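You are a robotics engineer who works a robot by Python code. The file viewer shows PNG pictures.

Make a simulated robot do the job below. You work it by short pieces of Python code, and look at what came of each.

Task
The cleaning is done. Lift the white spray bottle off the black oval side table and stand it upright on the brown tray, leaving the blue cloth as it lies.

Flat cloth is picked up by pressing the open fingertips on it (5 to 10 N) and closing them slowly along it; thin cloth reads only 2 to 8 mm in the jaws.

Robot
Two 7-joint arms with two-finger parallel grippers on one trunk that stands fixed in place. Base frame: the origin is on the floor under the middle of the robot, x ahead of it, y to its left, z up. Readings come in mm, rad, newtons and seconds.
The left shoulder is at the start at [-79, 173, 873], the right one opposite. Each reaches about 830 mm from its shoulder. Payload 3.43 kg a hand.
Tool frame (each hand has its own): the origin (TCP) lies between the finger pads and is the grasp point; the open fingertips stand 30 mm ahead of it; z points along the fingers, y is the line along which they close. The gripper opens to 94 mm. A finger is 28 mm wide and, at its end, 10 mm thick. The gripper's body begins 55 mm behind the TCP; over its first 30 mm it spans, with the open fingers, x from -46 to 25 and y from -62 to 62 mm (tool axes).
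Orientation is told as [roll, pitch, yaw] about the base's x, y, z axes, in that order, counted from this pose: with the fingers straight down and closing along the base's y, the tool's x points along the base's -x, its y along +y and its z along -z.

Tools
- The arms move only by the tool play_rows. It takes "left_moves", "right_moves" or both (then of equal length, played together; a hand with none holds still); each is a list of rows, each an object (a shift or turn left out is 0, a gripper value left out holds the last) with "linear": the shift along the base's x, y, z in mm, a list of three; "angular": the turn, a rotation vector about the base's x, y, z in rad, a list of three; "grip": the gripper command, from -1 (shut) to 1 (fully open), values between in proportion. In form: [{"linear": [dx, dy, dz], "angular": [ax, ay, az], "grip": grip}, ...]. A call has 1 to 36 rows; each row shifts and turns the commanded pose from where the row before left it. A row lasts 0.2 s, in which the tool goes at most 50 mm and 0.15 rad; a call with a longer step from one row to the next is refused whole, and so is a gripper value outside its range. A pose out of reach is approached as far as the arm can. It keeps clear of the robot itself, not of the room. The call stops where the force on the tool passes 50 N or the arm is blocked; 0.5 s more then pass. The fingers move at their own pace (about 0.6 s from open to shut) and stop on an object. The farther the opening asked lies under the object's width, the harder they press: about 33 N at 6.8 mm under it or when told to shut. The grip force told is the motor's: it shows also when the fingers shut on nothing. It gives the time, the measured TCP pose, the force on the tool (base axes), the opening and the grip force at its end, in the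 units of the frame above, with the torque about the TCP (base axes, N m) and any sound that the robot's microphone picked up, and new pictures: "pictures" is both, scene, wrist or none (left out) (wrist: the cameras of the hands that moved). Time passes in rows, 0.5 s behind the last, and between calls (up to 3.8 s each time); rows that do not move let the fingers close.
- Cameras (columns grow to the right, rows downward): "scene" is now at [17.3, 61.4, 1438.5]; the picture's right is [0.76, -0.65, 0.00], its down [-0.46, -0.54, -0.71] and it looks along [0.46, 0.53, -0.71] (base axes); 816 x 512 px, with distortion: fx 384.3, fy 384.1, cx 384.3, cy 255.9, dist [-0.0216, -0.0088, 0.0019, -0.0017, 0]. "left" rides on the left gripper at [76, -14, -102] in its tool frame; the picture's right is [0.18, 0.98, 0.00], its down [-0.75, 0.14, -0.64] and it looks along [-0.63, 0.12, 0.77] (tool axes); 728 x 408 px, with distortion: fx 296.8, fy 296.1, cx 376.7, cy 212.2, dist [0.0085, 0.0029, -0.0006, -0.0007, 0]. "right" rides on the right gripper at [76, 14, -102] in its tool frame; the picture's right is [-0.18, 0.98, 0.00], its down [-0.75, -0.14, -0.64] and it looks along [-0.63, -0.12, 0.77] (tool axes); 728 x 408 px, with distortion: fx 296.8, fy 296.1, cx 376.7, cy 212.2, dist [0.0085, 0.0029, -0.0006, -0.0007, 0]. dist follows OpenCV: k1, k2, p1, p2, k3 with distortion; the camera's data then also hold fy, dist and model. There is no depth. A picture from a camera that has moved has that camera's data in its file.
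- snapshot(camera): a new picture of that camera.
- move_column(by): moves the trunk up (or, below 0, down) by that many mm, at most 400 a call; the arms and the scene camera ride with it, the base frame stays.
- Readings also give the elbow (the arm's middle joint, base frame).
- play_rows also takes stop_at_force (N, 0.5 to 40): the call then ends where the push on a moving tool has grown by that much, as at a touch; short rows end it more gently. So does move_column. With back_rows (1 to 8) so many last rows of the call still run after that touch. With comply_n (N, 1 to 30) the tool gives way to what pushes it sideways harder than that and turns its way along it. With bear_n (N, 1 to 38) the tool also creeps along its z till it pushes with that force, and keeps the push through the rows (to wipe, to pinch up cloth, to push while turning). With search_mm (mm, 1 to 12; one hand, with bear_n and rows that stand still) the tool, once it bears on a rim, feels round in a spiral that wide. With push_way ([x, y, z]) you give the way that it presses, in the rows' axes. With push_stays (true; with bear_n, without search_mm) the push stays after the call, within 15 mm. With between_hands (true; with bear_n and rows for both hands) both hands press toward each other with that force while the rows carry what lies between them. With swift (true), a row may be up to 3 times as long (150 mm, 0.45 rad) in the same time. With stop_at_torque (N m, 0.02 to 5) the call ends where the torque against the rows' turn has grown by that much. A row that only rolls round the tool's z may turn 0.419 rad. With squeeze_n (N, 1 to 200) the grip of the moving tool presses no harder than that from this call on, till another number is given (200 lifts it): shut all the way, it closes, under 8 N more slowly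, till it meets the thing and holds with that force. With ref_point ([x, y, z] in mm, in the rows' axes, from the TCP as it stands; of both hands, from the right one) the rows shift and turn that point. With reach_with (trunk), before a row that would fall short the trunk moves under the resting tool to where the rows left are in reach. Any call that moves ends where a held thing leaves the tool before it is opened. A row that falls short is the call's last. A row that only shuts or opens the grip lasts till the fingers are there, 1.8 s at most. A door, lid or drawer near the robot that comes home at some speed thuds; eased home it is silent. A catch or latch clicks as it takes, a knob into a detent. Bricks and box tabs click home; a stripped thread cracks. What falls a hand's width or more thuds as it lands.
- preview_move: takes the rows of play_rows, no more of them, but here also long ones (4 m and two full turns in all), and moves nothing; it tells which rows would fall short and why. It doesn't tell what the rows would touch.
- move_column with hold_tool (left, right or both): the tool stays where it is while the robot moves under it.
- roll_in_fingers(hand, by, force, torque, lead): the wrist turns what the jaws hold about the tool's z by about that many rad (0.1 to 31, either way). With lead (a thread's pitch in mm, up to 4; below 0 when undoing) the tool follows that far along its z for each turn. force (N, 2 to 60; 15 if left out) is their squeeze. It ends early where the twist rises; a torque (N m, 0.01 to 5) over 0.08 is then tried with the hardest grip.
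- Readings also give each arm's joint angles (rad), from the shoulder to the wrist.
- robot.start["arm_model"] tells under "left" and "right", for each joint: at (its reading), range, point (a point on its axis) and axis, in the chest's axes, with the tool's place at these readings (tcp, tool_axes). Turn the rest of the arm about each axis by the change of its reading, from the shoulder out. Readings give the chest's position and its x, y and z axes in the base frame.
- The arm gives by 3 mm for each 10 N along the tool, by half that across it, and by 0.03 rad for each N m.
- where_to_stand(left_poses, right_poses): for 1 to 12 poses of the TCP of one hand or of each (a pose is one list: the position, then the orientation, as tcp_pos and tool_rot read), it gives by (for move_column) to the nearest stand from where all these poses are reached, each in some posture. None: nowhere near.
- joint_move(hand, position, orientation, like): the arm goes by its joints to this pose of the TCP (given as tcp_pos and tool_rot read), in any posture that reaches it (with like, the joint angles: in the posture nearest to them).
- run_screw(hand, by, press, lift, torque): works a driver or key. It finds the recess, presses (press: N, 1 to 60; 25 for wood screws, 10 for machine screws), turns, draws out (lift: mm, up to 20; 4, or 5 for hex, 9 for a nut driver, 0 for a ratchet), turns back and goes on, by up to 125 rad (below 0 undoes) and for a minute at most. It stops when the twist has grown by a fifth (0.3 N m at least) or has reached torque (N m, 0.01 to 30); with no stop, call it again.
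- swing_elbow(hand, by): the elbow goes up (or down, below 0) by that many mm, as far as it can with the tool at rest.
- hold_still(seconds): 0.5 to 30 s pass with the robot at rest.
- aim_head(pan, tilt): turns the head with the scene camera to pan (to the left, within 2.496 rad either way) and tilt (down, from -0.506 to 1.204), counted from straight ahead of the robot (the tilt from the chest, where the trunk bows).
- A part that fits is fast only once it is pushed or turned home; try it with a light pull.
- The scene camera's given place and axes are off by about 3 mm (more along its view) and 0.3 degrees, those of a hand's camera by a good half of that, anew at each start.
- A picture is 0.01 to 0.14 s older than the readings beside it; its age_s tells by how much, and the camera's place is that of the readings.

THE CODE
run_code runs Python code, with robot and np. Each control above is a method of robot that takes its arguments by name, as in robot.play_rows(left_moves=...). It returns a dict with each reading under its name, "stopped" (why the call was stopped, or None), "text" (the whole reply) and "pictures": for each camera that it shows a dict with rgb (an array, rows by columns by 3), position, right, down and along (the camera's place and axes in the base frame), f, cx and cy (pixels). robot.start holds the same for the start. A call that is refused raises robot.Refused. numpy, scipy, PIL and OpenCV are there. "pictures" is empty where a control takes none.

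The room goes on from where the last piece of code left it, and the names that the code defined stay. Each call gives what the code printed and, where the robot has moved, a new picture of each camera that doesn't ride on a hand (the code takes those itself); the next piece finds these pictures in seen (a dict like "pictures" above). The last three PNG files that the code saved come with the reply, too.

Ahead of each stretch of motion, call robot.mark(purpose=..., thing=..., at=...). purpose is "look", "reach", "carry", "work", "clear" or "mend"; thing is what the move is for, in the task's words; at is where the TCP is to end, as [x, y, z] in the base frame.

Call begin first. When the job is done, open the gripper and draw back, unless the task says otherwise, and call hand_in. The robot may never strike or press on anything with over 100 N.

Request:
begin()

```text
The code runs in /workdir/runs/start0.
time_s: 0.0
left_tcp_pos: [320.4, 470.7, 882.6]
left_tool_rot: [0.0, -0.001, 0.0]
left_ft_force: [0.1, 0.4, -1.0]
left_moment: [-0.01, 0.01, 0.04]
left_grip_width: 94.3
left_gripper_force: 0.0
left_joint angles: [0.38, 0.202, -0.122, 1.271, -0.183, 1.326, -0.518]
left_elbow: [66.1, 317.9, 1123.9]
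right_tcp_pos: [429.9, 19.4, 824.4]
right_tool_rot: [0.0, 0.0, 0.0]
right_ft_force: [0.7, -1.2, -0.5]
right_moment: [-0.01, 0.0, 0.0]
right_grip_width: 93.9
right_gripper_force: 0.0
right_joint angles: [-0.487, 0.735, 0.068, 1.103, -0.461, 1.333, 0.618]
right_elbow: [179.3, -138.6, 1066.9]
trunk travel left (down, up): [-148.0, 187.0]
chest position: [-108.4, -0.3, 877.5]
chest axes: [[0.9798, 0.0004, -0.1999], [-0.0004, 1.0, 0.0], [0.1999, 0.0001, 0.9798]]
head pan, tilt: [0.859, 0.787]
at 0 s; pictures: scene
```

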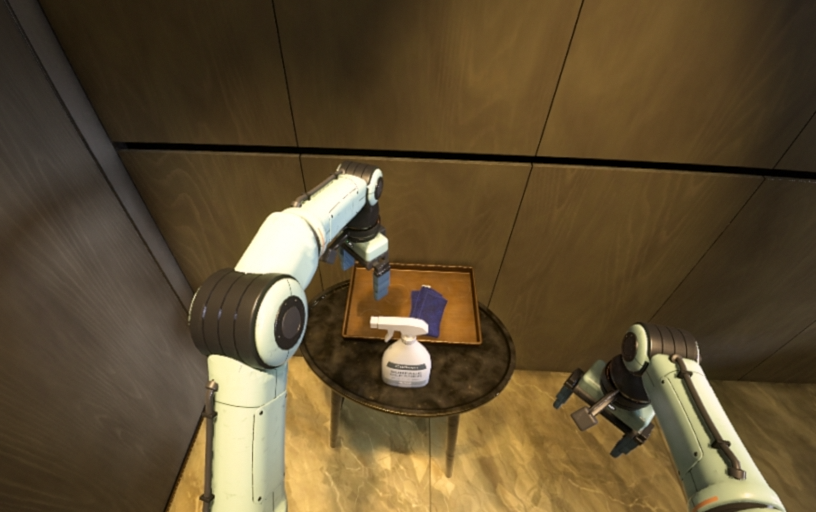

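```python
from PIL import Image
import cv2
print(robot.start.keys())
P={}
for c in ['scene','left','right']:
    r=robot.snapshot(camera=c)
    p=r['pictures'][c]; P[c]=p
    print(c,{k:v for k,v in p.items() if k!='rgb'})
im=Image.fromarray(P['scene']['rgb']).crop((290,230,530,430)).resize((1200,1000),Image.BICUBIC); im.save('s.png')
Image.fromarray(P['left']['rgb']).resize((1456,816),Image.BICUBIC).save('l.png')
Image.fromarray(P['right']['rgb']).save('r.png')
print(robot.start['arm_model'])
```

```text
dict_keys(['stopped', 'text', 'time_s', 'left_tcp_pos', 'left_tool_rot', 'left_ft_force', 'left_moment', 'left_grip_width', 'left_gripper_force', 'left_joint angles', 'left_elbow', 'right_tcp_pos', 'right_tool_rot', 'right_ft_force', 'right_moment', 'right_grip_width', 'right_gripper_force', 'right_joint angles', 'right_elbow', 'trunk travel left (down, up)', 'chest position', 'chest axes', 'head pan, tilt', 'pictures', 'arm_model'])
scene {'position': array([  17.3,   61.4, 1438.5]), 'right': array([ 0.7568, -0.6537,  0.    ]), 'down': array([-0.4633, -0.5363, -0.7055]), 'along': array([ 0.4612,  0.5339, -0.7087]), 'f': 384.3, 'cx': 384.3, 'cy': 255.9, 'fy': 384.1, 'dist': array([-0.0216, -0.0088,  0.0019, -0.0017,  0.    ]), 'model': 'radial', 'age_s': 0.018}
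left {'position': array([245.1, 456.4, 983.7]), 'right': array([-1.846e-01,  9.829e-01, -5.000e-04]), 'down': array([0.7536, 0.1419, 0.6419]), 'along': array([ 0.6309,  0.1181, -0.7668]), 'f': 296.8, 'cx': 376.7, 'cy': 212.2, 'fy': 296.1, 'dist': array([ 0.0085,  0.0029, -0.0006, -0.0007,  0.    ]), 'model': 'radial', 'age_s': 0.021}
right {'position': array([354.4,  34.4, 927.7]), 'right': array([1.837e-01, 9.830e-01, 1.000e-04]), 'down': array([ 0.7538, -0.1409,  0.6418]), 'along': array([ 0.631 , -0.1178, -0.7668]), 'f': 296.8, 'cx': 376.7, 'cy': 212.2, 'fy': 296.1, 'dist': array([ 0.0085,  0.0029, -0.0006, -0.0007,  0.    ]), 'model': 'radial', 'age_s': 0.029}
{'left': {'at': [0.38101, 0.20211, -0.12252, 1.2699, -0.18256, 1.32593, -0.51854], 'range': [[-2.25147, 2.25147], [-1.46608, 2.05949], [-2.56563, 2.56563], [0.03491, 2.56563], [-2.86234, 2.86234], [-2.00713, 2.00713], [-3.00197, 3.00197]], 'point': [[30.0, 119.2, -148.5], [30.0, 173.4, 0.0], [48.0, 212.7, 86.5], [120.5, 317.8, 276.0], [201.0, 373.4, 303.4], [377.9, 470.8, 289.4], [391.9, 470.8, 220.9]], 'axis': [[0.0, 0.3429, 0.9394], [-0.3719, 0.872, -0.3183], [-0.1864, -0.4061, -0.8947], [-0.4802, 0.8321, -0.2776], [-0.8739, -0.4812, 0.0691], [-0.486, 0.8683, -0.0991], [-0.1999, -0.0001, 0.9798]], 'slides': [False, False, False, False, False, False, False], 'tcp': [418.9, 470.8, 88.6], 'tool_axes': [[-0.9798, -0.0004, -0.1999], [-0.0004, 1.0, 0.0], [0.1999, 0.0001, -0.9798]]}, 'right': {'at': [-0.48642, 0.73426, 0.06842, 1.10218, -0.46129, 1.33256, 0.61767], 'range': [[-2.25147, 2.25147], [-1.46608, 2.05949], [-2.56563, 2.56563], [0.03491, 2.56563], [-2.86234, 2.86234], [-2.00713, 2.00713], [-3.00197, 3.00197]], 'point': [[30.0, -119.2, -148.5], [30.0, -173.4, 0.0], [87.3, -169.6, 77.8], [243.1, -139.0, 242.1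], [330.2, -93.9, 268.5], [496.8, 20.1, 253.9], [510.8, 20.2, 185.3]], 'axis': [[0.0, 0.3429, -0.9394], [-0.4675, 0.8304, 0.3031], [0.5923, 0.0397, 0.8047], [-0.5112, 0.7905, 0.3373], [0.8231, 0.5632, -0.0724], [-0.5679, 0.8149, -0.1158], [0.2002, 0.0003, -0.9798]], 'slides': [False, False, False, False, False, False, False], 'tcp': [537.8, 20.2, 53.0], 'tool_axes': [[-0.9798, -0.0005, -0.2002], [-0.0005, 1.0, 0.0002], [0.2002, 0.0003, -0.9798]]}}
at 0 s; pictures: s.png, l.png, r.png
```

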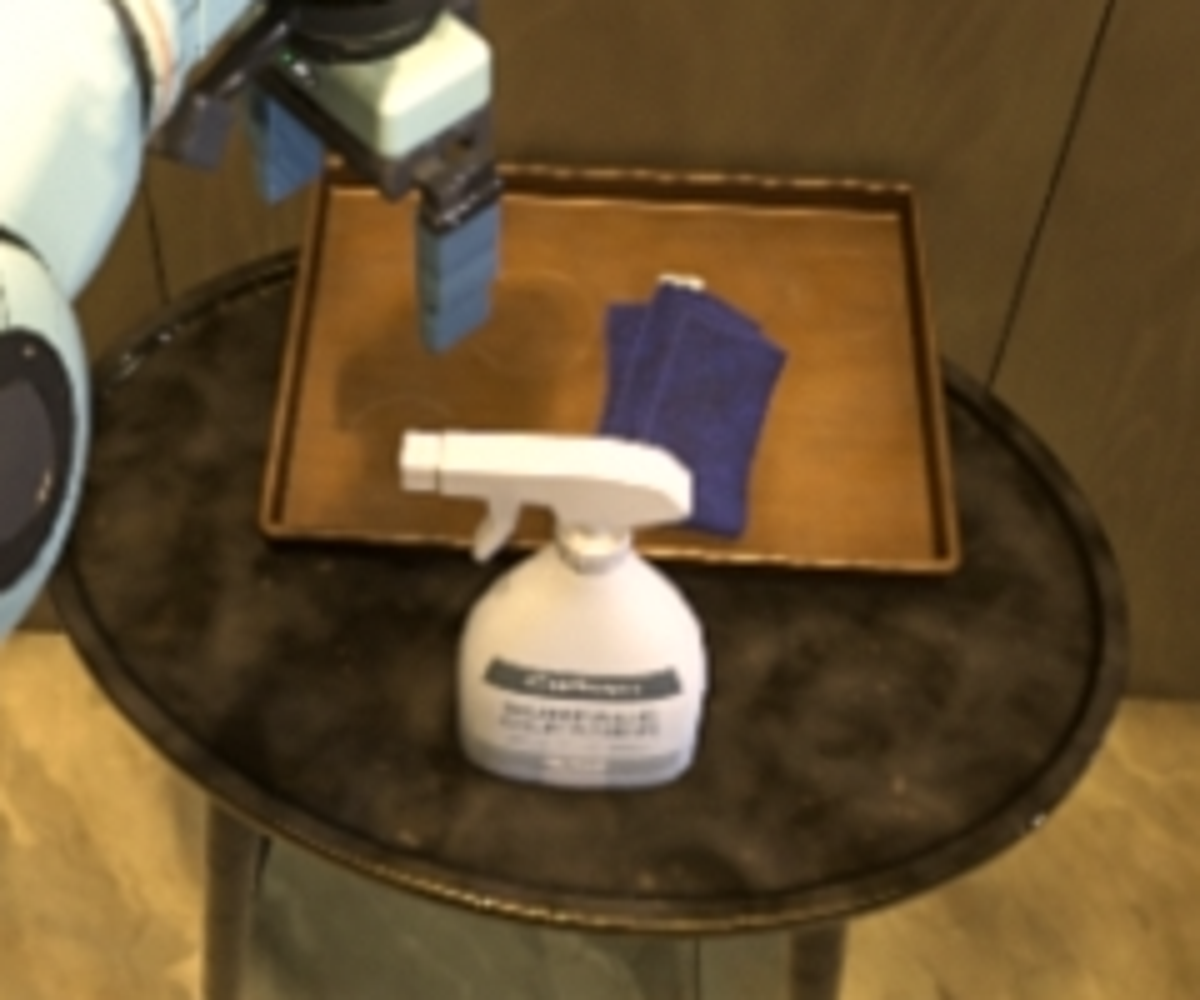

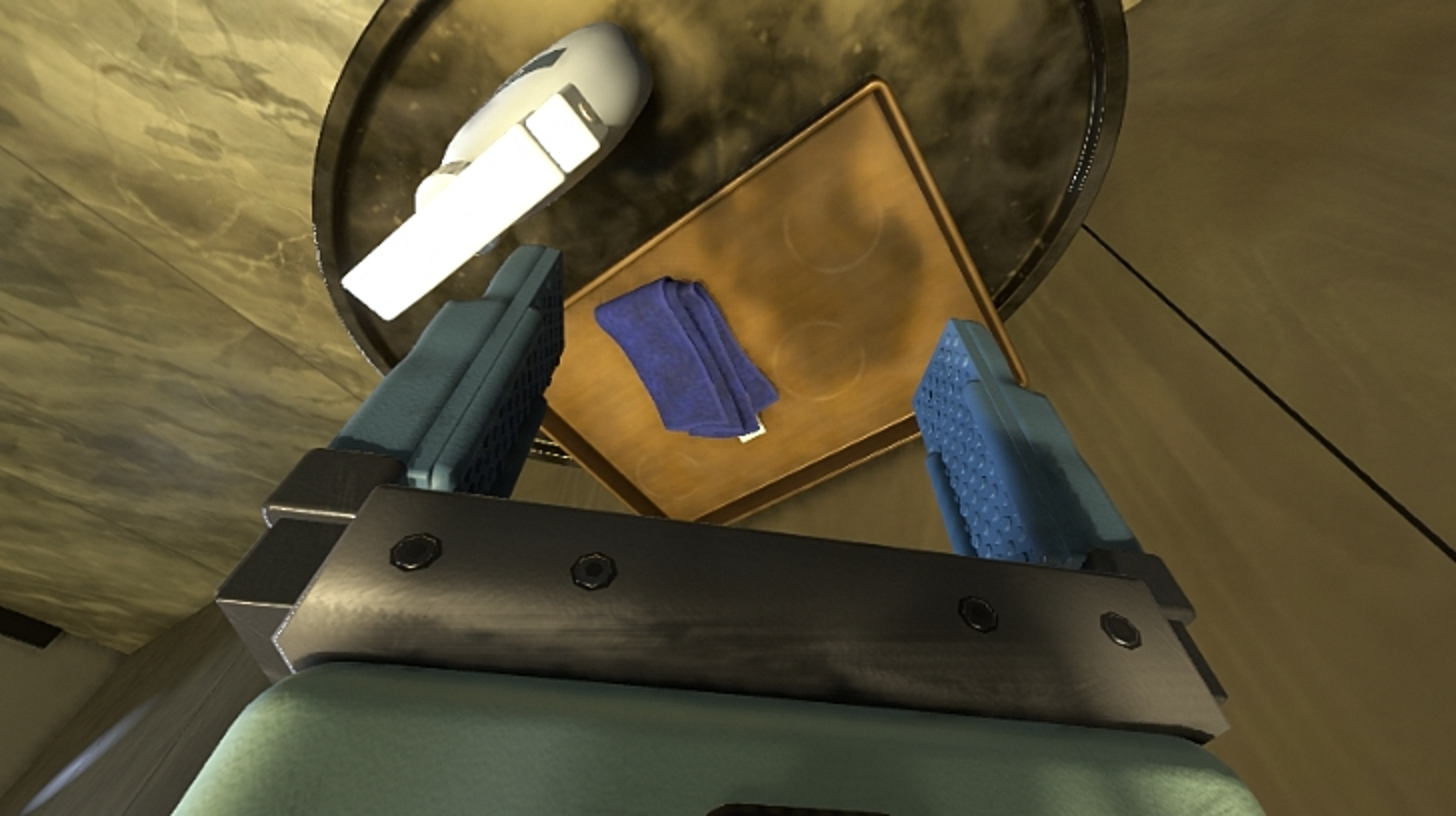

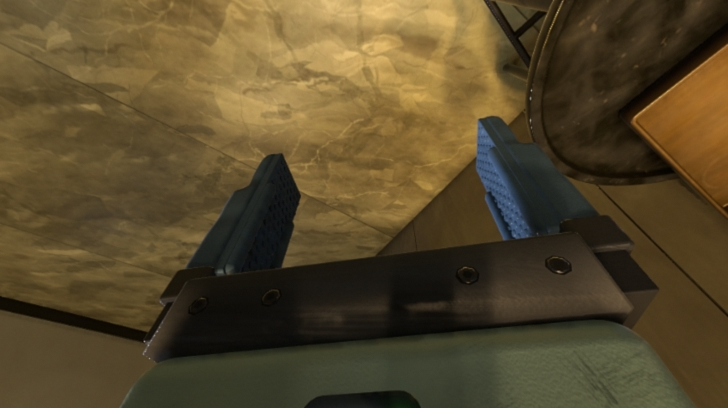

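```python
def ray(p,u,v):
    K=np.array([[p['f'],0,p['cx']],[0,p['fy'],p['cy']],[0,0,1]])
    x,y=cv2.undistortPoints(np.array([[[u,v]]],float),K,np.array(p['dist'],float))[0,0]
    d=p['along']+x*p['right']+y*p['down']; return np.array(p['position'],float),d/np.linalg.norm(d)
def tri(*rs):
    A=np.zeros((3,3));b=np.zeros(3)
    for o,d in rs:
        M=np.eye(3)-np.outer(d,d);A+=M;b+=M@o
    X=np.linalg.solve(A,b)
    return X.round(1),[round(float(np.linalg.norm(np.cross(X-o,d))),1) for o,d in rs]
def onz(r,z):
    o,d=r; return (o+d*(z-o[2])/d[2]).round(1)
def proj(p,X):
    X=np.atleast_2d(np.array(X,float))-p['position']
    c=np.stack([X@p['right'],X@p['down'],X@p['along']],1)
    K=np.array([[p['f'],0,p['cx']],[0,p['fy'],p['cy']],[0,0,1]])
    return cv2.projectPoints(c,np.zeros(3),np.zeros(3),K,np.array(p['dist'],float))[0][:,0]
S=lambda X,Y: ray(P['scene'],290+X/5-.4,230+Y/5-.4)
L=lambda X,Y: ray(P['left'],X/2-.25,Y/2-.25)
R=lambda X,Y: ray(P['right'],X,Y)
for n,rs in dict(trayFL=(S(264,530),L(876,79)),trayBL=(S(330,158),L(1027,385)),trayFR=(S(955,566),R(632,120)),tag=(S(680,283),L(752,432)),c1=(S(787,353),L(668,430)),c2=(S(742,533),L(597,312)),c3=(S(608,305),L(778,398)),
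  nozB=(S(404,432),L(600,147)),nozF=(S(402,460),L(558,95)),nozB2=(S(442,433),L(566,174)),nozF2=(S(439,463),L(524,124)),rear=(S(692,478),L(388,320)),rearF=(S(690,505),L(343,283))).items(): print(n,tri(*rs))
Image.fromarray(P['scene']['rgb']).crop((360,305,450,395)).resize((1080,1080),Image.LANCZOS).save('s.png')
Image.fromarray(P['left']['rgb']).crop((150,0,350,180)).resize((1200,1080),Image.LANCZOS).save('l.png')
```

```text
trayFL (array([291.8, 534.2, 617.3]), [3.4, 3.4])
trayBL (array([446.5, 683. , 659.2]), [2.8, 2.8])
trayFR (array([550.8, 303.8, 588.6]), [1.0, 1.0])
tag (array([560.6, 514.3, 613.6]), [2.6, 2.6])
c1 (array([575.7, 445.4, 606.4]), [1.1, 1.1])
c2 (array([476.3, 384. , 601.5]), [0.6, 0.6])
c3 (array([515.8, 526.1, 620.4]), [1.5, 1.5])
nozB (array([296. , 424.2, 811.3]), [1.8, 1.8])
nozF (array([285.7, 413.5, 812.4]), [1.2, 1.2])
nozB2 (array([306.4, 414.5, 810.3]), [0.7, 0.7])
nozF2 (array([295.6, 403.9, 810.8]), [0.4, 0.4])
rear (array([379.1, 343.7, 788.7]), [1.2, 1.2])
rearF (array([365.8, 333.2, 792.2]), [0.2, 0.2])
at 0 s; pictures: s.png, l.png
```

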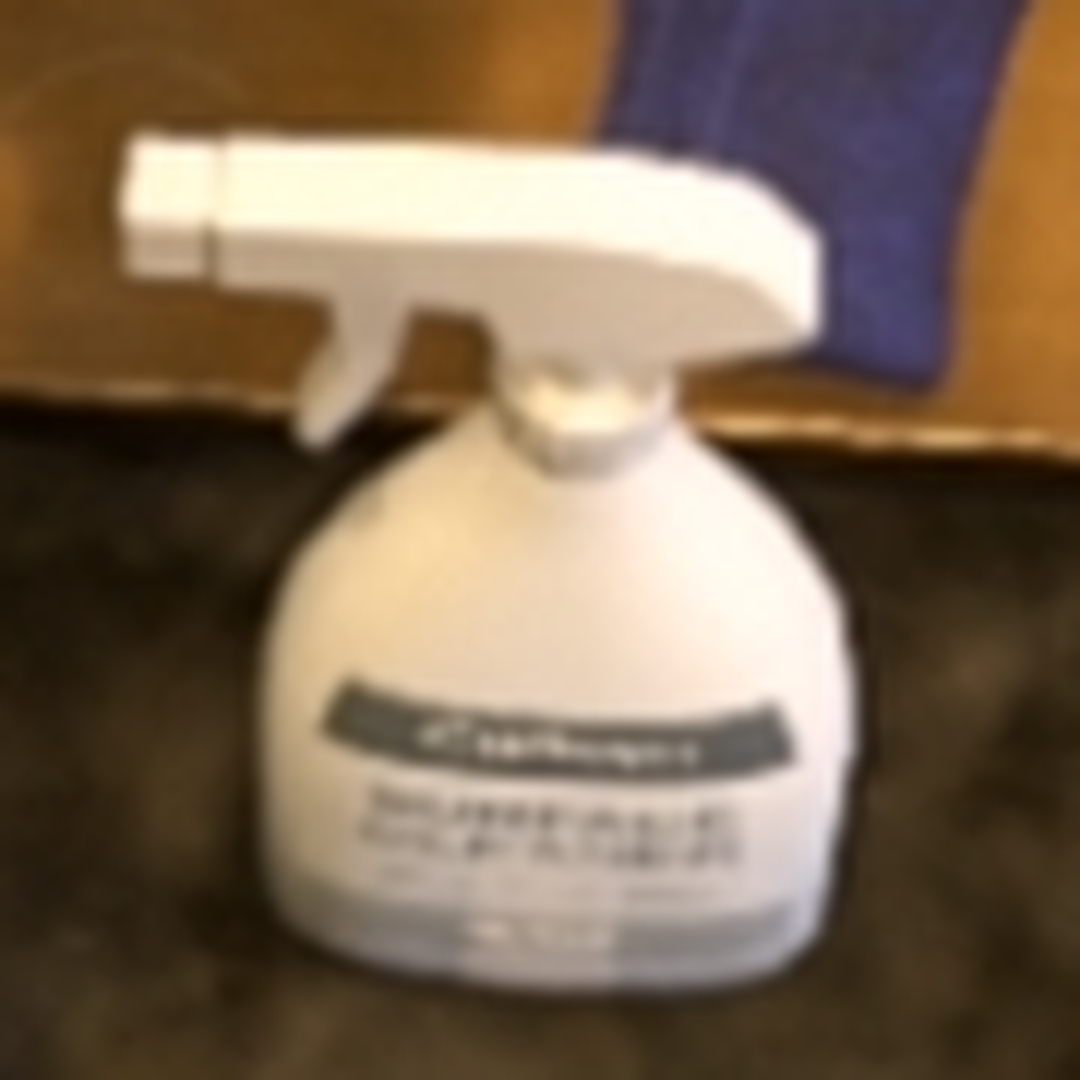

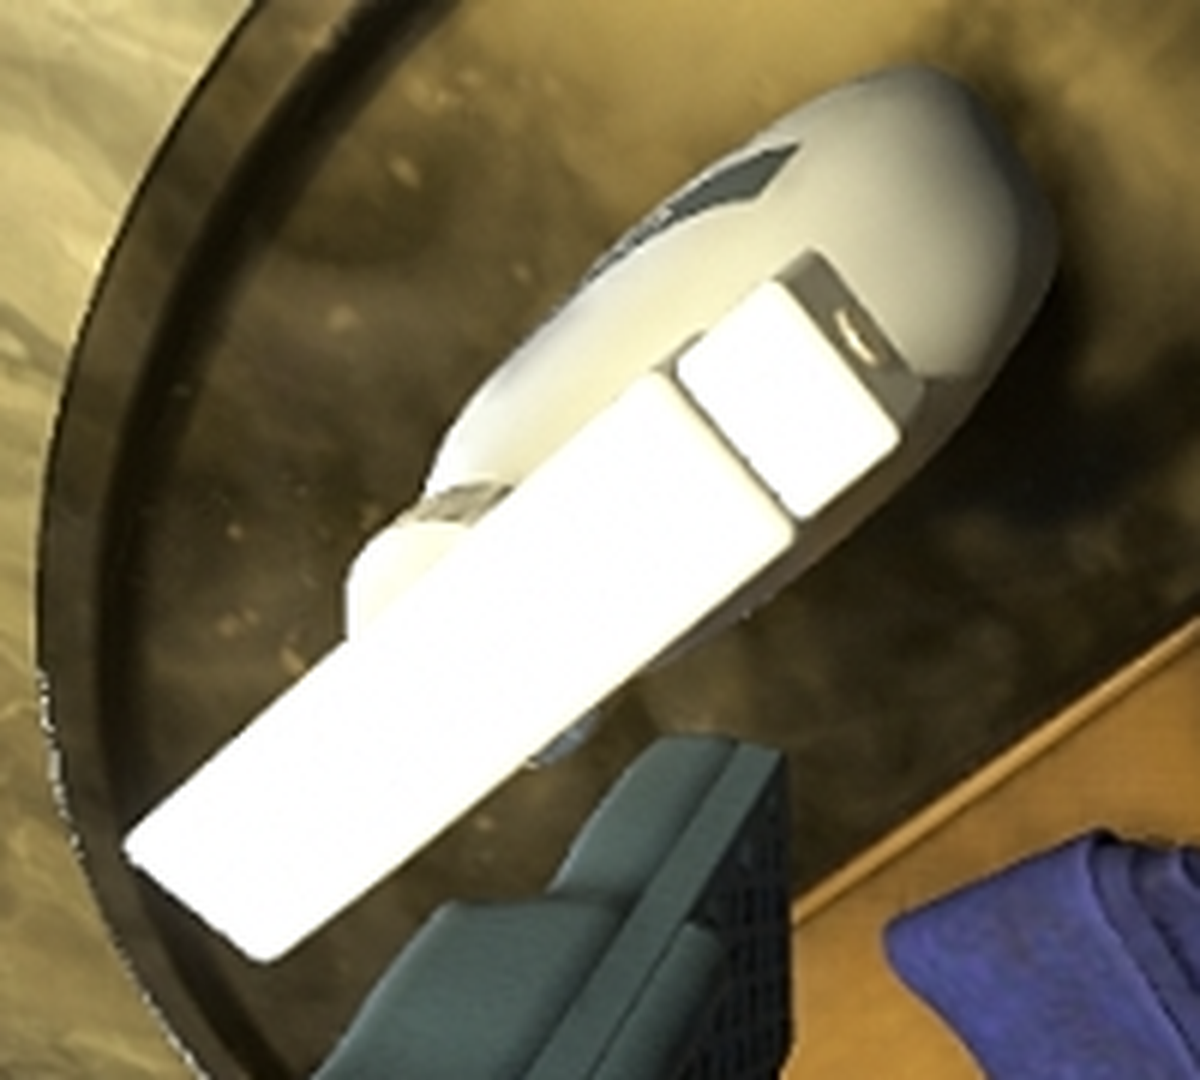

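```python
def ortho(p,z,x0=130,x1=830,y0=130,y1=830):
    xs=np.arange(x0,x1);ys=np.arange(y1,y0,-1)
    X,Y=np.meshgrid(xs,ys);pts=np.stack([X.ravel(),Y.ravel(),np.full(X.size,z)],1)
    uv=proj(p,pts).reshape(X.shape+(2,)).astype(np.float32)
    im=cv2.remap(p['rgb'],uv[...,0],uv[...,1],cv2.INTER_CUBIC)
    im=(255*(im/255.)**0.65).astype(np.uint8).copy()
    for g in range(200,830,100):
        cv2.line(im,(g-x0,0),(g-x0,700),(0,255,0),1);cv2.line(im,(0,y1-g),(700,y1-g),(0,255,0),1)
        cv2.putText(im,str(g),(g-x0+2,12),0,.4,(255,255,255));cv2.putText(im,str(g),(2,y1-g-2),0,.4,(255,255,255))
    return im
Image.fromarray(np.hstack([ortho(P[c],595) for c in ['scene','left']])).save('o.png')
Image.fromarray(ortho(P['right'],595)).save('o2.png')
S2=lambda X,Y: ray(P['scene'],360+X/12-.46,305+Y/12-.46)
n=np.array([.707,.707,0]);a=np.array([.707,-.707,0]);N0=np.array([291,419,811.])
def onpl(r,off=0):
    o,d=r;X=o+d*((N0-o)@n+off)/(d@n);return X.round(1),round((X-N0)@a,1)
for nm,(X,Y,off) in dict(collarL=(492,370,0),collarR=(675,385,0),headbot=(590,362,-9),headtop=(590,243,-9),collarFtop=(580,430,-15),collarFbot=(580,475,-15),trig=(315,440,0),trigroot=(410,310,-5),bodyL=(262,680,0),bodyR=(855,700,0),bot=(555,990,-28),botL=(275,900,0),botR=(828,925,0)).items(): print(nm,onpl(S2(X,Y),off))
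print(proj(P['scene'],[[320.4+dx,470.7+dy,852.6] for dx in(-14,14) for dy in(-57,-47,47,57)]))
im=Image.fromarray(P['scene']['rgb']).crop((320,230,410,320)).resize((1080,1080),Image.LANCZOS);im=np.array(im)
for u,v in proj(P['scene'],[[320.4+dx,470.7+dy,852.6] for dx in(-14,14) for dy in(-57,-47,47,57)]): cv2.circle(im,(int((u-320+.5)*12),int((v-230+.5)*12)),4,(255,0,0),-1)
Image.fromarray(im).save('f.png')
```

```text
collarL (array([333.8, 376.2, 757.8]), np.float64(60.5))
collarR (array([356.2, 353.8, 756.6]), np.float64(92.2))
headbot (array([339. , 358.3, 775.8]), np.float64(76.9))
headtop (array([337.9, 359.4, 810.3]), np.float64(75.3))
collarFtop (array([334.1, 354.7, 764.2]), np.float64(75.9))
collarFbot (array([334.5, 354.3, 750.2]), np.float64(76.5))
trig (array([312.2, 397.8, 732.3]), np.float64(29.9))
trigroot (array([320.1, 382.8, 782. ]), np.float64(46.2))
bodyL (array([305.2, 404.8, 647.8]), np.float64(20.1))
bodyR (array([384.4, 325.6, 654.5]), np.float64(132.0))
bot (array([327.3, 343.1, 586.1]), np.float64(79.3))
botL (array([306.8, 403.2, 560.2]), np.float64(22.4))
botR (array([386. , 324. , 565.2]), np.float64(134.3))
[[378.28552199 303.09420588]
 [374.94310783 299.97828281]
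 [345.71943875 272.73712056]
 [342.82719688 270.04130587]
 [389.25778842 295.62648281]
 [385.89568157 292.61666321]
 [356.46030397 266.27200639]
 [353.54322194 263.66184981]]
at 0 s; pictures: o.png, o2.png, f.png
```

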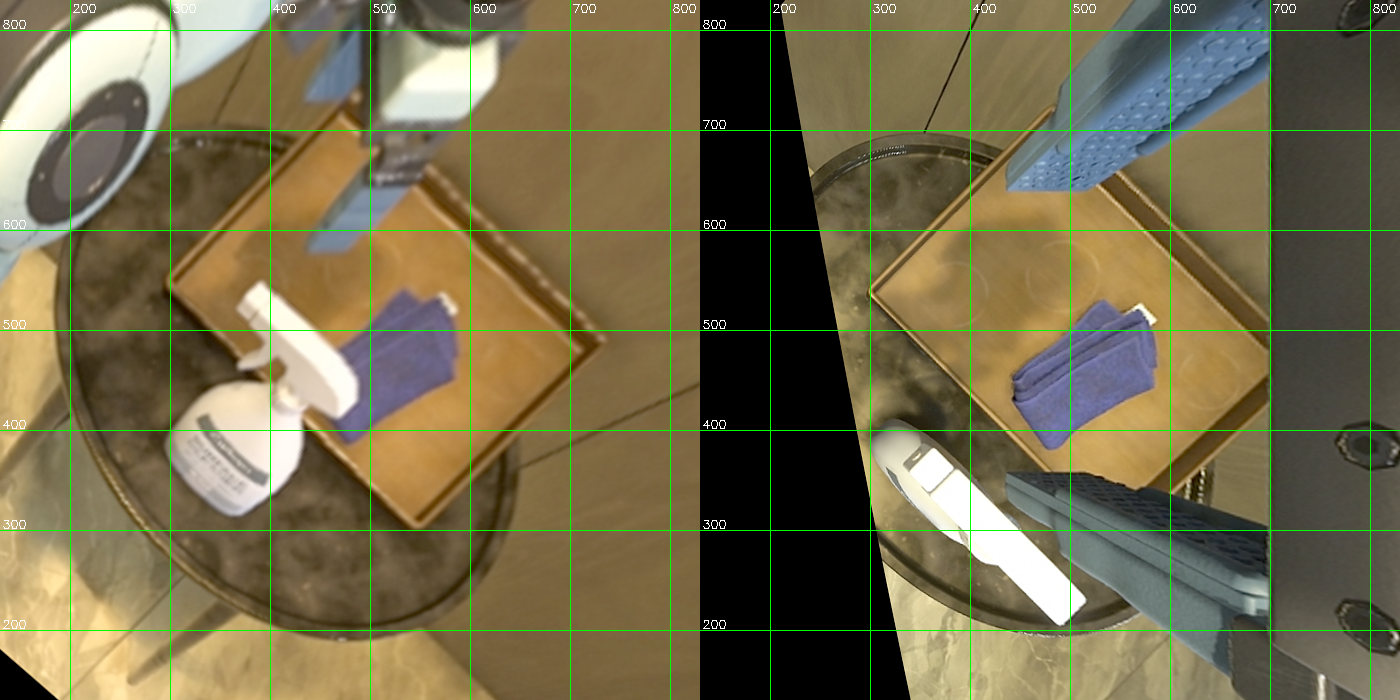

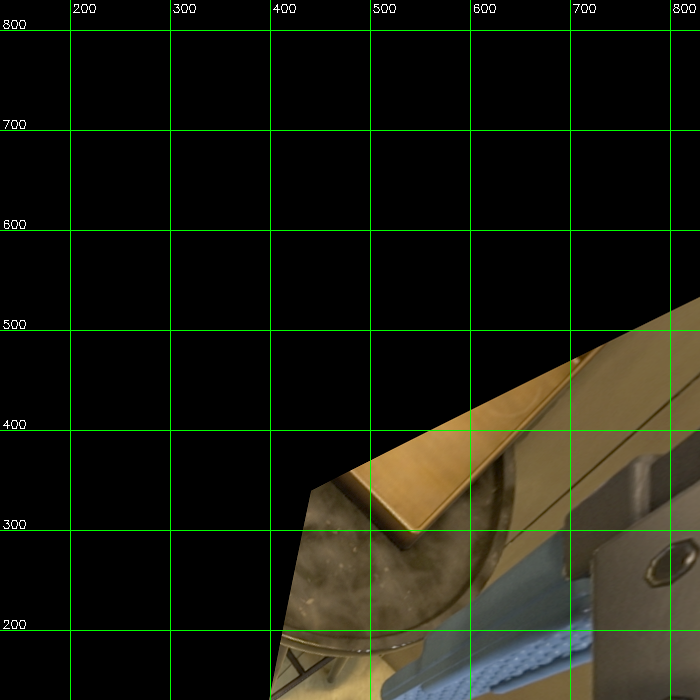

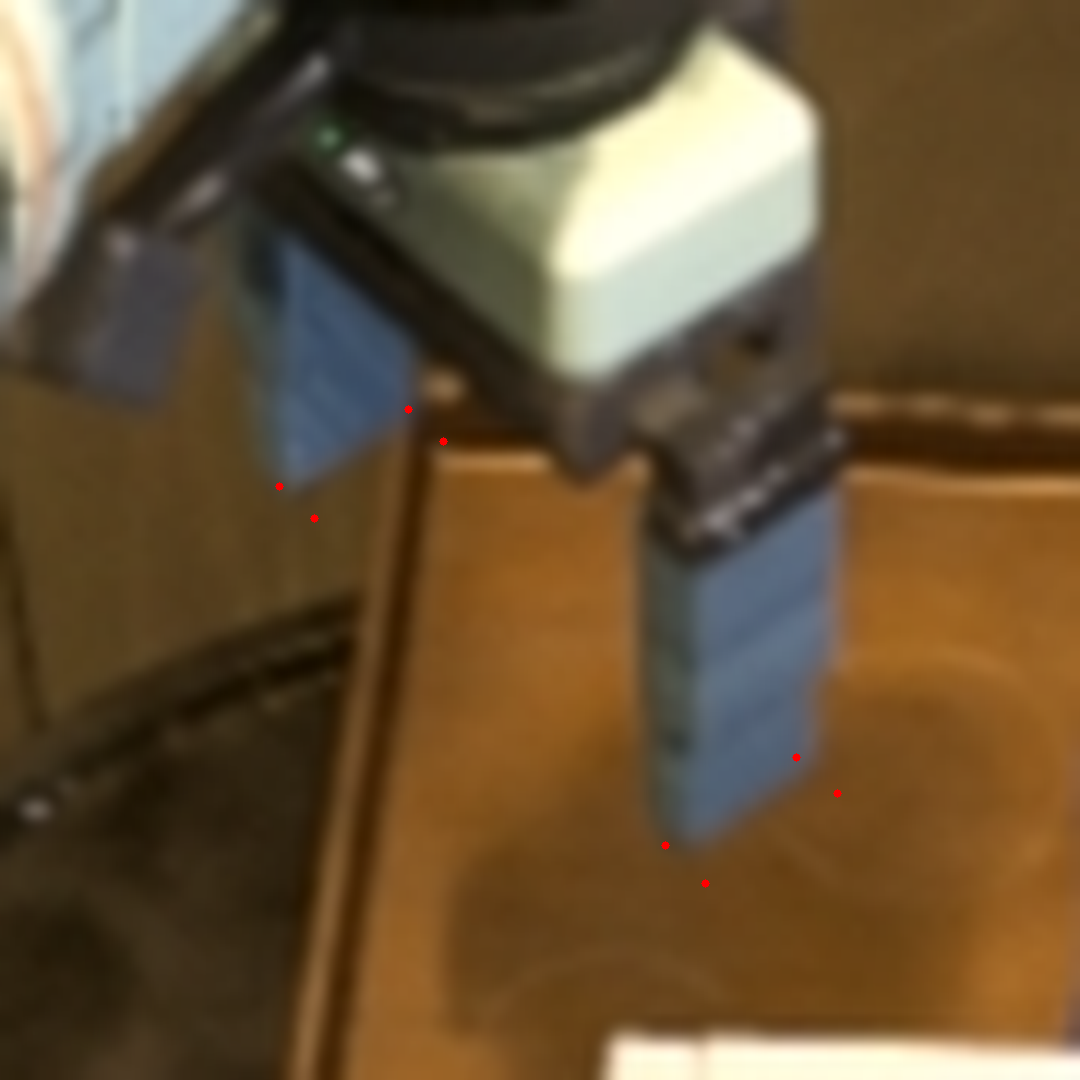

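```python
def ease(n):
    t=np.linspace(0,1,n+1);return t*t*(3-2*t)
def rows_to(d,yaw,n,g0=None,g1=None):
    s=ease(n);out=[]
    for i in range(n):
        k=s[i+1]-s[i];r={'linear':[float(x*k) for x in d],'angular':[0,0,float(yaw*k)]}
        if g1 is not None:r['grip']=float(g0+(g1-g0)*s[i+1])
        out.append(r)
    return out
cur=np.array(robot.start['left_tcp_pos']);tg=np.array([344,364,866.])
rows=rows_to(tg-cur,-np.pi/4,9,1,0.3)
pv=robot.preview_move(left_moves=rows+[{'linear':[0,0,-62]},{'linear':[0,0,65]},{'linear':[97,190,0]},{'linear':[0,0,-60]}]);print(pv['text'])
```

```text
left hand would fall short: row 12, 13 (row 12: the arm is stretched; short by 59.0 mm and 0.0 rad; the last pose is in reach with the trunk moved by 150.0 mm; with reach_with the robot looks for a place from which the rows are in reach)
at 0 s; pictures: scene
```

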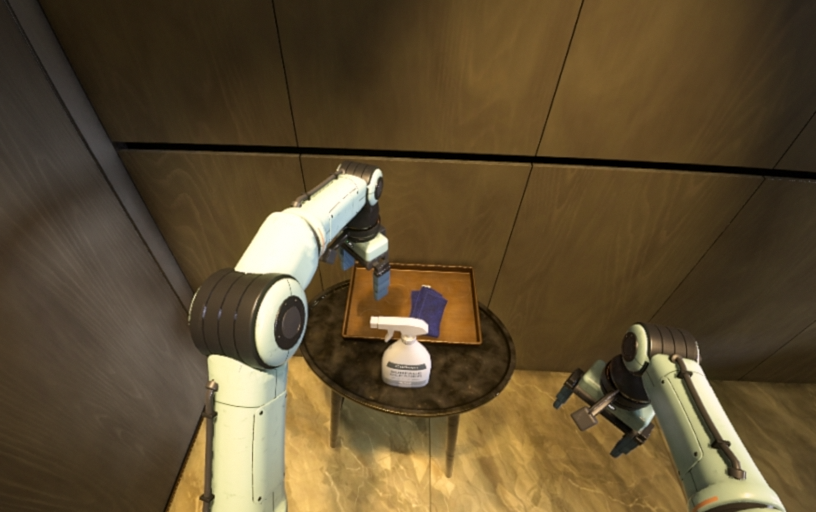

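```python
for xy in [(441,555),(425,538),(410,524),(402,515),(395,508)]:
  for zl in (855,):
    w=robot.where_to_stand(left_poses=[[344,364,804,0,0,-.785],[344,364,866,0,0,-.785],[*xy,zl,0,0,-.785],[*xy,808,0,0,-.785]])
    print(xy,w['text'])
    pv=robot.preview_move(left_moves=rows+[{'linear':[0,0,-62]},{'linear':[0,0,zl-804]},{'linear':[xy[0]-344,xy[1]-364,0]},{'linear':[0,0,808-zl]}]);print('   ',pv['text'])
for z in (575,585,595):
  print(z,[onz(L(*q),z)[:2] for q in [(876,79),(878,92),(565,308),(668,277),(705,285),(778,398),(1027,385)]])
```

```text
(441, 555) by: None
    left hand would fall short: row 12, 13 (row 12: the arm is stretched; short by 55.0 mm and 0.0 rad; the last pose is in reach with the trunk moved by 150.0 mm; with reach_with the robot looks for a place from which the rows are in reach)
(425, 538) by: None
    left hand would fall short: row 12, 13 (row 12: the arm is stretched; short by 30.0 mm and 0.0 rad; the last pose is in reach with the trunk moved by 100.0 mm; with reach_with the robot looks for a place from which the rows are in reach)
(410, 524) by: None
    left hand would fall short: row 12 (row 12: the arm is stretched; short by 6.0 mm and 0.0 rad; another posture of the arm reaches the last pose; with reach_with the robot looks for a place from which the rows are in reach)
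(402, 515) by: 100.0
    every row is in reach
(395, 508) by: 100.0
    every row is in reach
575 [array([300.6, 541.4]), array([307. , 544.8]), array([492.7, 354.8]), array([452.2, 430.3]), array([453.5, 458.1]), array([547.6, 534.2]), array([495. , 739.1])]
585 [array([299.2, 539.3]), array([305.5, 542.6]), array([486.7, 357.3]), array([447.1, 430.9]), array([448.4, 458. ]), array([540.2, 532.3]), array([488.9, 732.1])]
595 [array([297.9, 537.3]), array([304. , 540.5]), array([480.6, 359.8]), array([442.1, 431.5]), array([443.3, 458. ]), array([532.8, 530.4]), array([482.8, 725.2])]
at 0 s; pictures: scene
```

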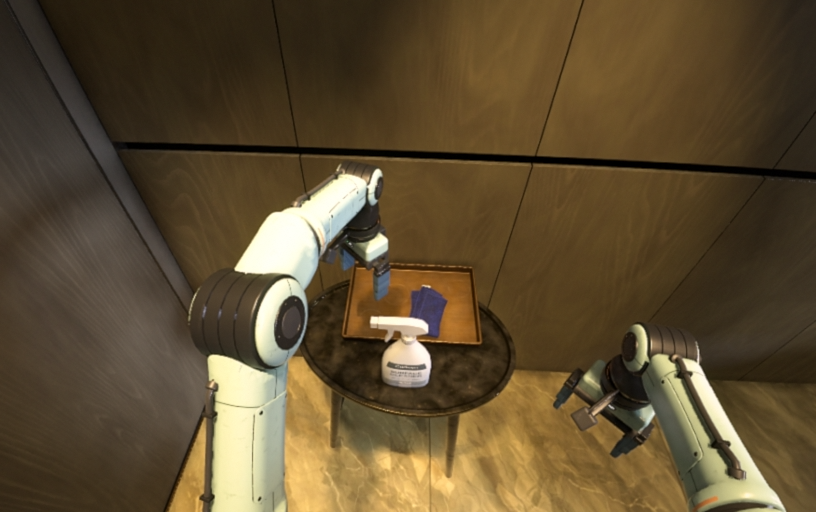

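```python
robot.mark(purpose='reach',thing='white spray bottle',at=[344,364,804])
r=robot.move_column(by=130,hold_tool='both');print(r['text'])
cur=np.array(r['left_tcp_pos'])
rows=rows_to(tg-cur,-np.pi/4-r['left_tool_rot'][2],9,1,0.3)
for xy in [(441,555),(425,538),(415,529)]:
    zl=860
    pv=robot.preview_move(left_moves=rows+[{'linear':[0,0,-62]},{'linear':[0,0,zl-804]},{'linear':[xy[0]-344,xy[1]-364,0]},{'linear':[0,0,808-zl]}]);print(xy,pv['text'])
if r['stopped'] is None and abs(cur[2]-882.6)<8:
    r=robot.play_rows(left_moves=rows,pictures='both');print(r['text'])
    P2=r['pictures']
    Image.fromarray(P2['left']['rgb']).resize((1456,816),Image.BICUBIC).save('l.png')
```

```text
time_s: 2.6
left_tcp_pos: [319.8, 470.6, 881.8]
left_tool_rot: [0.0, 0.0, 0.001]
left_ft_force: [0.2, 0.1, 0.0]
left_moment: [-0.02, 0.04, -0.02]
left_grip_width: 94.3
left_gripper_force: 0.2
left_joint angles: [0.449, 0.328, -0.155, 1.573, -0.192, 0.935, -0.524]
left_elbow: [97.8, 333.8, 1233.5]
right_tcp_pos: [429.2, 21.2, 822.1]
right_tool_rot: [0.0, 0.0, 0.0]
right_ft_force: [0.2, -0.3, -1.4]
right_moment: [0.02, 0.0, -0.01]
right_grip_width: 93.9
right_gripper_force: 0.0
right_joint angles: [-0.403, 0.871, 0.031, 1.37, -0.494, 0.97, 0.693]
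right_elbow: [216.4, -132.9, 1168.3]
trunk travel left (down, up): [-278.0, 57.0]
chest position: [-87.7, 0.4, 1006.0]
chest axes: [[0.9895, 0.0, -0.1447], [0.0, 1.0, 0.0], [0.1447, 0.0, 0.9895]]
head pan, tilt: [0.859, 0.787]
(441, 555) left hand would fall short: row 12, 13 (row 12: the arm is stretched; short by 8.0 mm and 0.0 rad; the last pose is in reach with the trunk moved by 50.0 mm; with reach_with the robot looks for a place from which the rows are in reach)
(425, 538) every row is in reach
(415, 529) every row is in reach
time_s: 4.9
left_tcp_pos: [343.6, 364.3, 866.1]
left_tool_rot: [0.002, 0.004, -0.788]
left_ft_force: [0.0, 1.0, -0.3]
left_moment: [-0.02, 0.01, -0.01]
left_grip_width: 62.2
left_gripper_force: 0.0
left_joint angles: [0.328, 0.311, -0.007, 1.761, -0.377, 0.845, -0.925]
left_elbow: [103.0, 315.4, 1242.8]
right_tcp_pos: [429.8, 20.4, 824.0]
right_tool_rot: [0.0, 0.0, 0.0]
right_ft_force: [-0.1, -0.1, -0.5]
right_moment: [-0.02, 0.0, 0.03]
right_grip_width: 93.9
right_gripper_force: 0.1
right_joint angles: [-0.403, 0.869, 0.031, 1.368, -0.492, 0.972, 0.693]
right_elbow: [217.7, -135.2, 1169.3]
left joints allow a turn about the tool's z of: [2.269, -5.061]
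trunk travel left (down, up): [-278.0, 57.0]
chest position: [-87.7, 0.4, 1006.0]
chest axes: [[0.9895, 0.0, -0.1447], [0.0, 1.0, 0.0], [0.1447, 0.0, 0.9895]]
head pan, tilt: [0.859, 0.787]
at 5 s; pictures: scene, l.png
```

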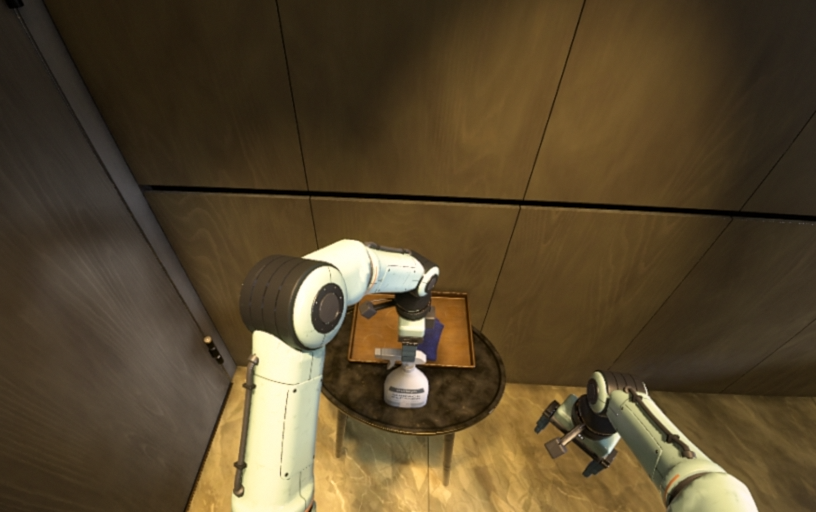

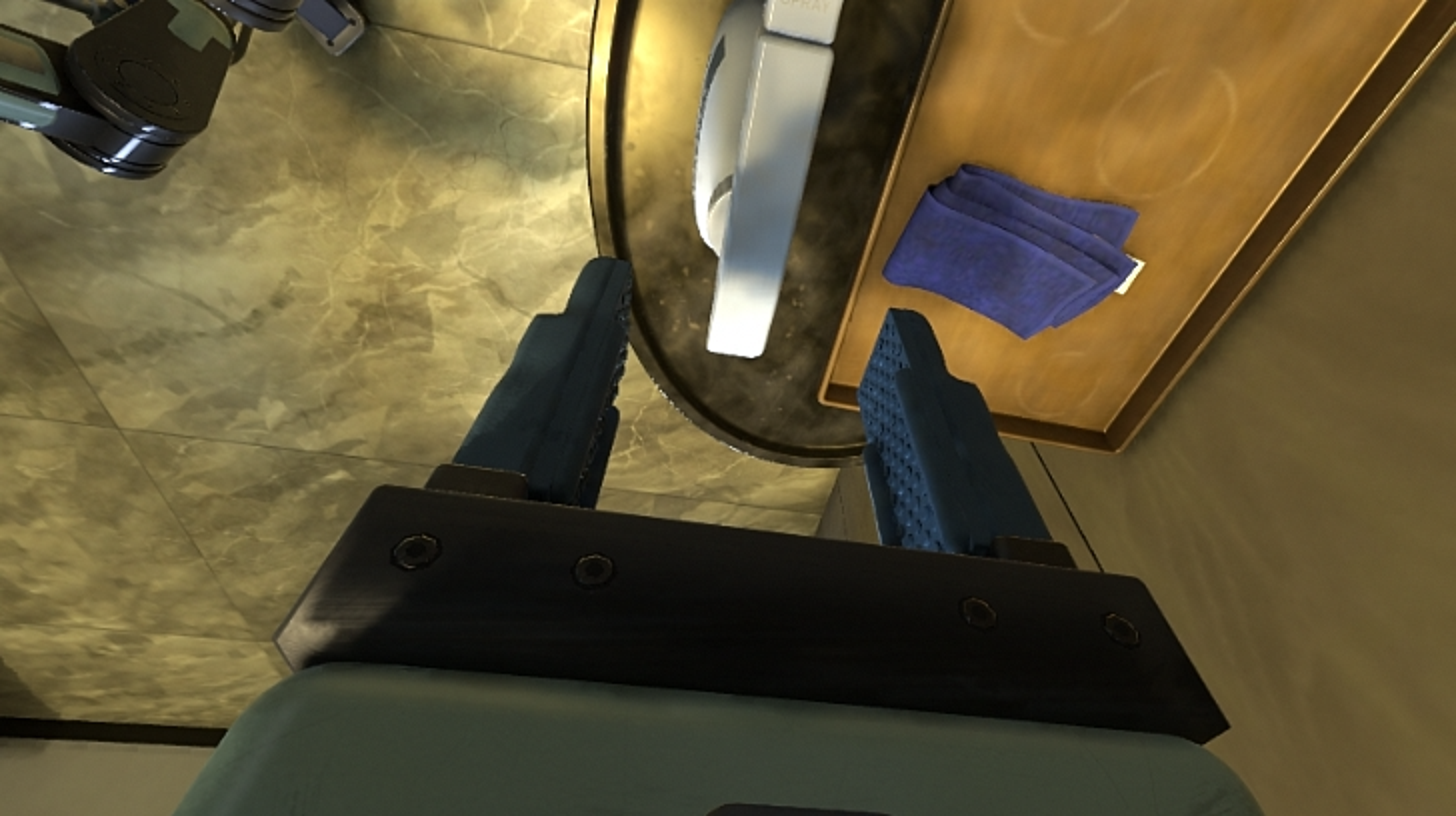

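```python
L2=lambda X,Y: ray(P2['left'],X/2-.25,Y/2-.25)
Lz=lambda X,Y: ray(P['left'],150+X/6-.42,Y/6-.42)
for nm,rs in dict(hF=(Lz(660,368),L2(760,36)),hB=(Lz(797,533),L2(833,49)),rF=(Lz(122,850),L2(707,350)),rB=(Lz(262,968),L2(760,358)),
  c1=(L(668,430),L2(1025,338)),c2=(L(595,311),L2(883,274)),c3=(L(779,398),L2(1138,211)),tag=(L(766,432),L2(1144,262)),tag2=(L(744,442),L2(1123,294)),c4=(L(668,277),L2(930,186)),
  ring=(L(820,360),L2(1167,130)),trayFR=(L2(819,402),R(630,120)),label=(Lz(802,143),L2(725,33))).items(): print(nm,tri(*rs))
Image.fromarray(np.hstack([ortho(p['left'],580) for p in [P,P2]])).save('o.png')
```

```text
hF (array([299.4, 398.8, 798.3]), [0.1, 0.1])
hB (array([311.2, 411.9, 801.3]), [0.1, 0.1])
rF (array([367.2, 330.3, 789.4]), [0.4, 0.4])
rB (array([379.2, 344.7, 792. ]), [0.2, 0.2])
c1 (array([594.8, 444. , 581.7]), [0.8, 0.8])
c2 (array([483.3, 379.6, 587.1]), [0.5, 0.5])
c3 (array([532.3, 531.1, 594.9]), [0.4, 0.4])
tag (array([576.6, 529.2, 587.4]), [0.5, 0.5])
tag2 (array([598.9, 513.5, 580.1]), [0.1, 0.1])
c4 (array([448.6, 430.7, 581.9]), [0.1, 0.1])
ring (array([493.7, 556.3, 590.5]), [0.6, 0.6])
trayFR (array([542.5, 291.1, 601.8]), [0.8, 0.8])
label (array([304. , 378.8, 657.2]), [0.1, 0.1])
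at 5 s; pictures: o.png
```

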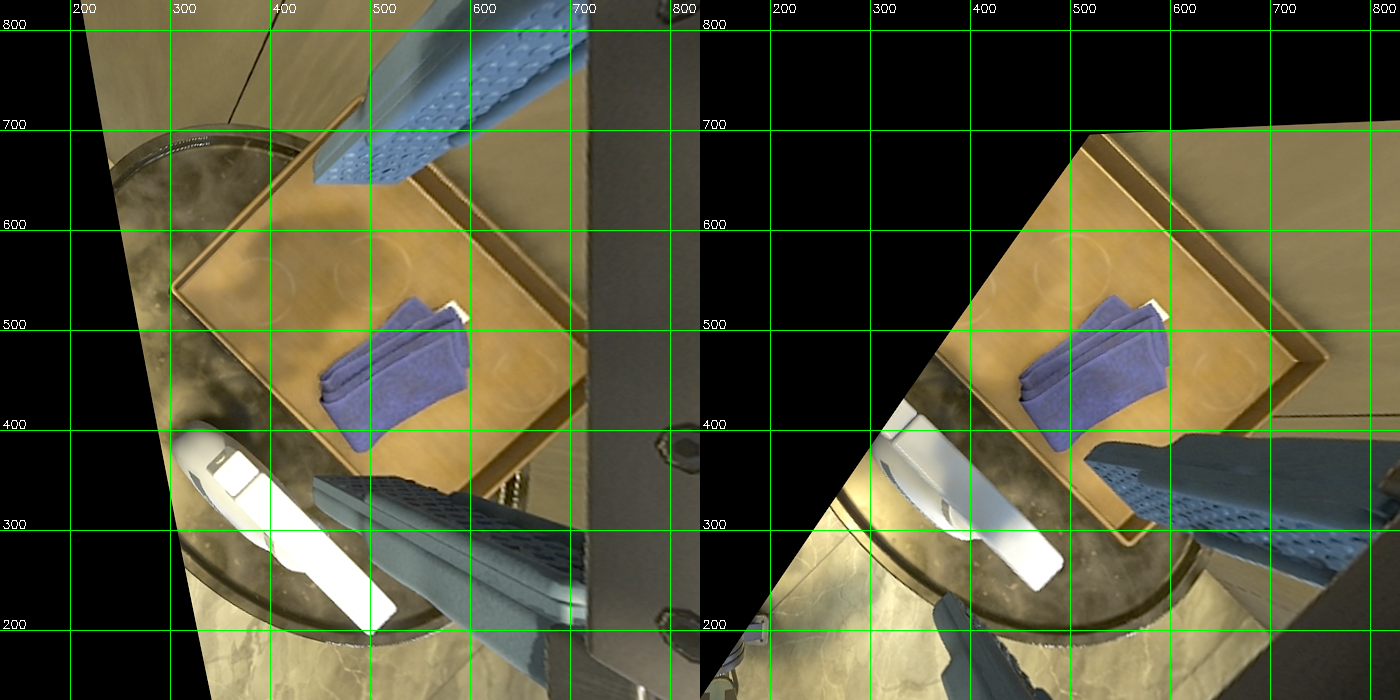

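```python
G=np.array([347,363.5,799.])
robot.mark(purpose='reach',thing='white spray bottle',at=G.tolist())
rows=rows_to(G-tg,0,6,0.3,0.0)+[{'grip':-0.35},{'grip':-0.55},{'grip':-1}]
r=robot.play_rows(left_moves=rows,pictures='both');print(r['text'])
P3=r['pictures']
Image.fromarray(P3['left']['rgb']).resize((1456,816),Image.BICUBIC).save('l.png')
Image.fromarray(P3['scene']['rgb']).crop((320,270,520,440)).resize((1000,850),Image.BICUBIC).save('s.png')
```

```text
time_s: 7.9
left_tcp_pos: [346.7, 363.0, 799.0]
left_tool_rot: [0.004, 0.004, -0.788]
left_ft_force: [-0.3, 0.0, 0.1]
left_mean force: [-0.19, -0.24, 0.22]
left_moment: [0.05, 0.01, 0.01]
left_grip_width: 22.2
left_gripper_force: 33.4
left_joint angles: [0.346, 0.449, -0.033, 1.773, -0.41, 0.688, -0.899]
left_elbow: [135.2, 322.8, 1214.6]
right_tcp_pos: [429.8, 20.4, 824.1]
right_tool_rot: [0.0, 0.0, 0.0]
right_ft_force: [-0.9, -0.8, -0.2]
right_mean force: [0.43, -0.12, -0.14]
right_moment: [-0.01, -0.01, -0.03]
right_grip_width: 93.9
right_gripper_force: 0.0
right_joint angles: [-0.403, 0.869, 0.031, 1.368, -0.492, 0.974, 0.693]
right_elbow: [217.7, -135.2, 1169.3]
left joints allow a turn about the tool's z of: [2.443, -5.061]
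trunk travel left (down, up): [-278.0, 57.0]
chest position: [-87.7, 0.4, 1006.0]
chest axes: [[0.9895, 0.0, -0.1447], [0.0, 1.0, 0.0], [0.1447, 0.0, 0.9895]]
head pan, tilt: [0.859, 0.787]
at 8 s; pictures: scene, l.png, s.png
```

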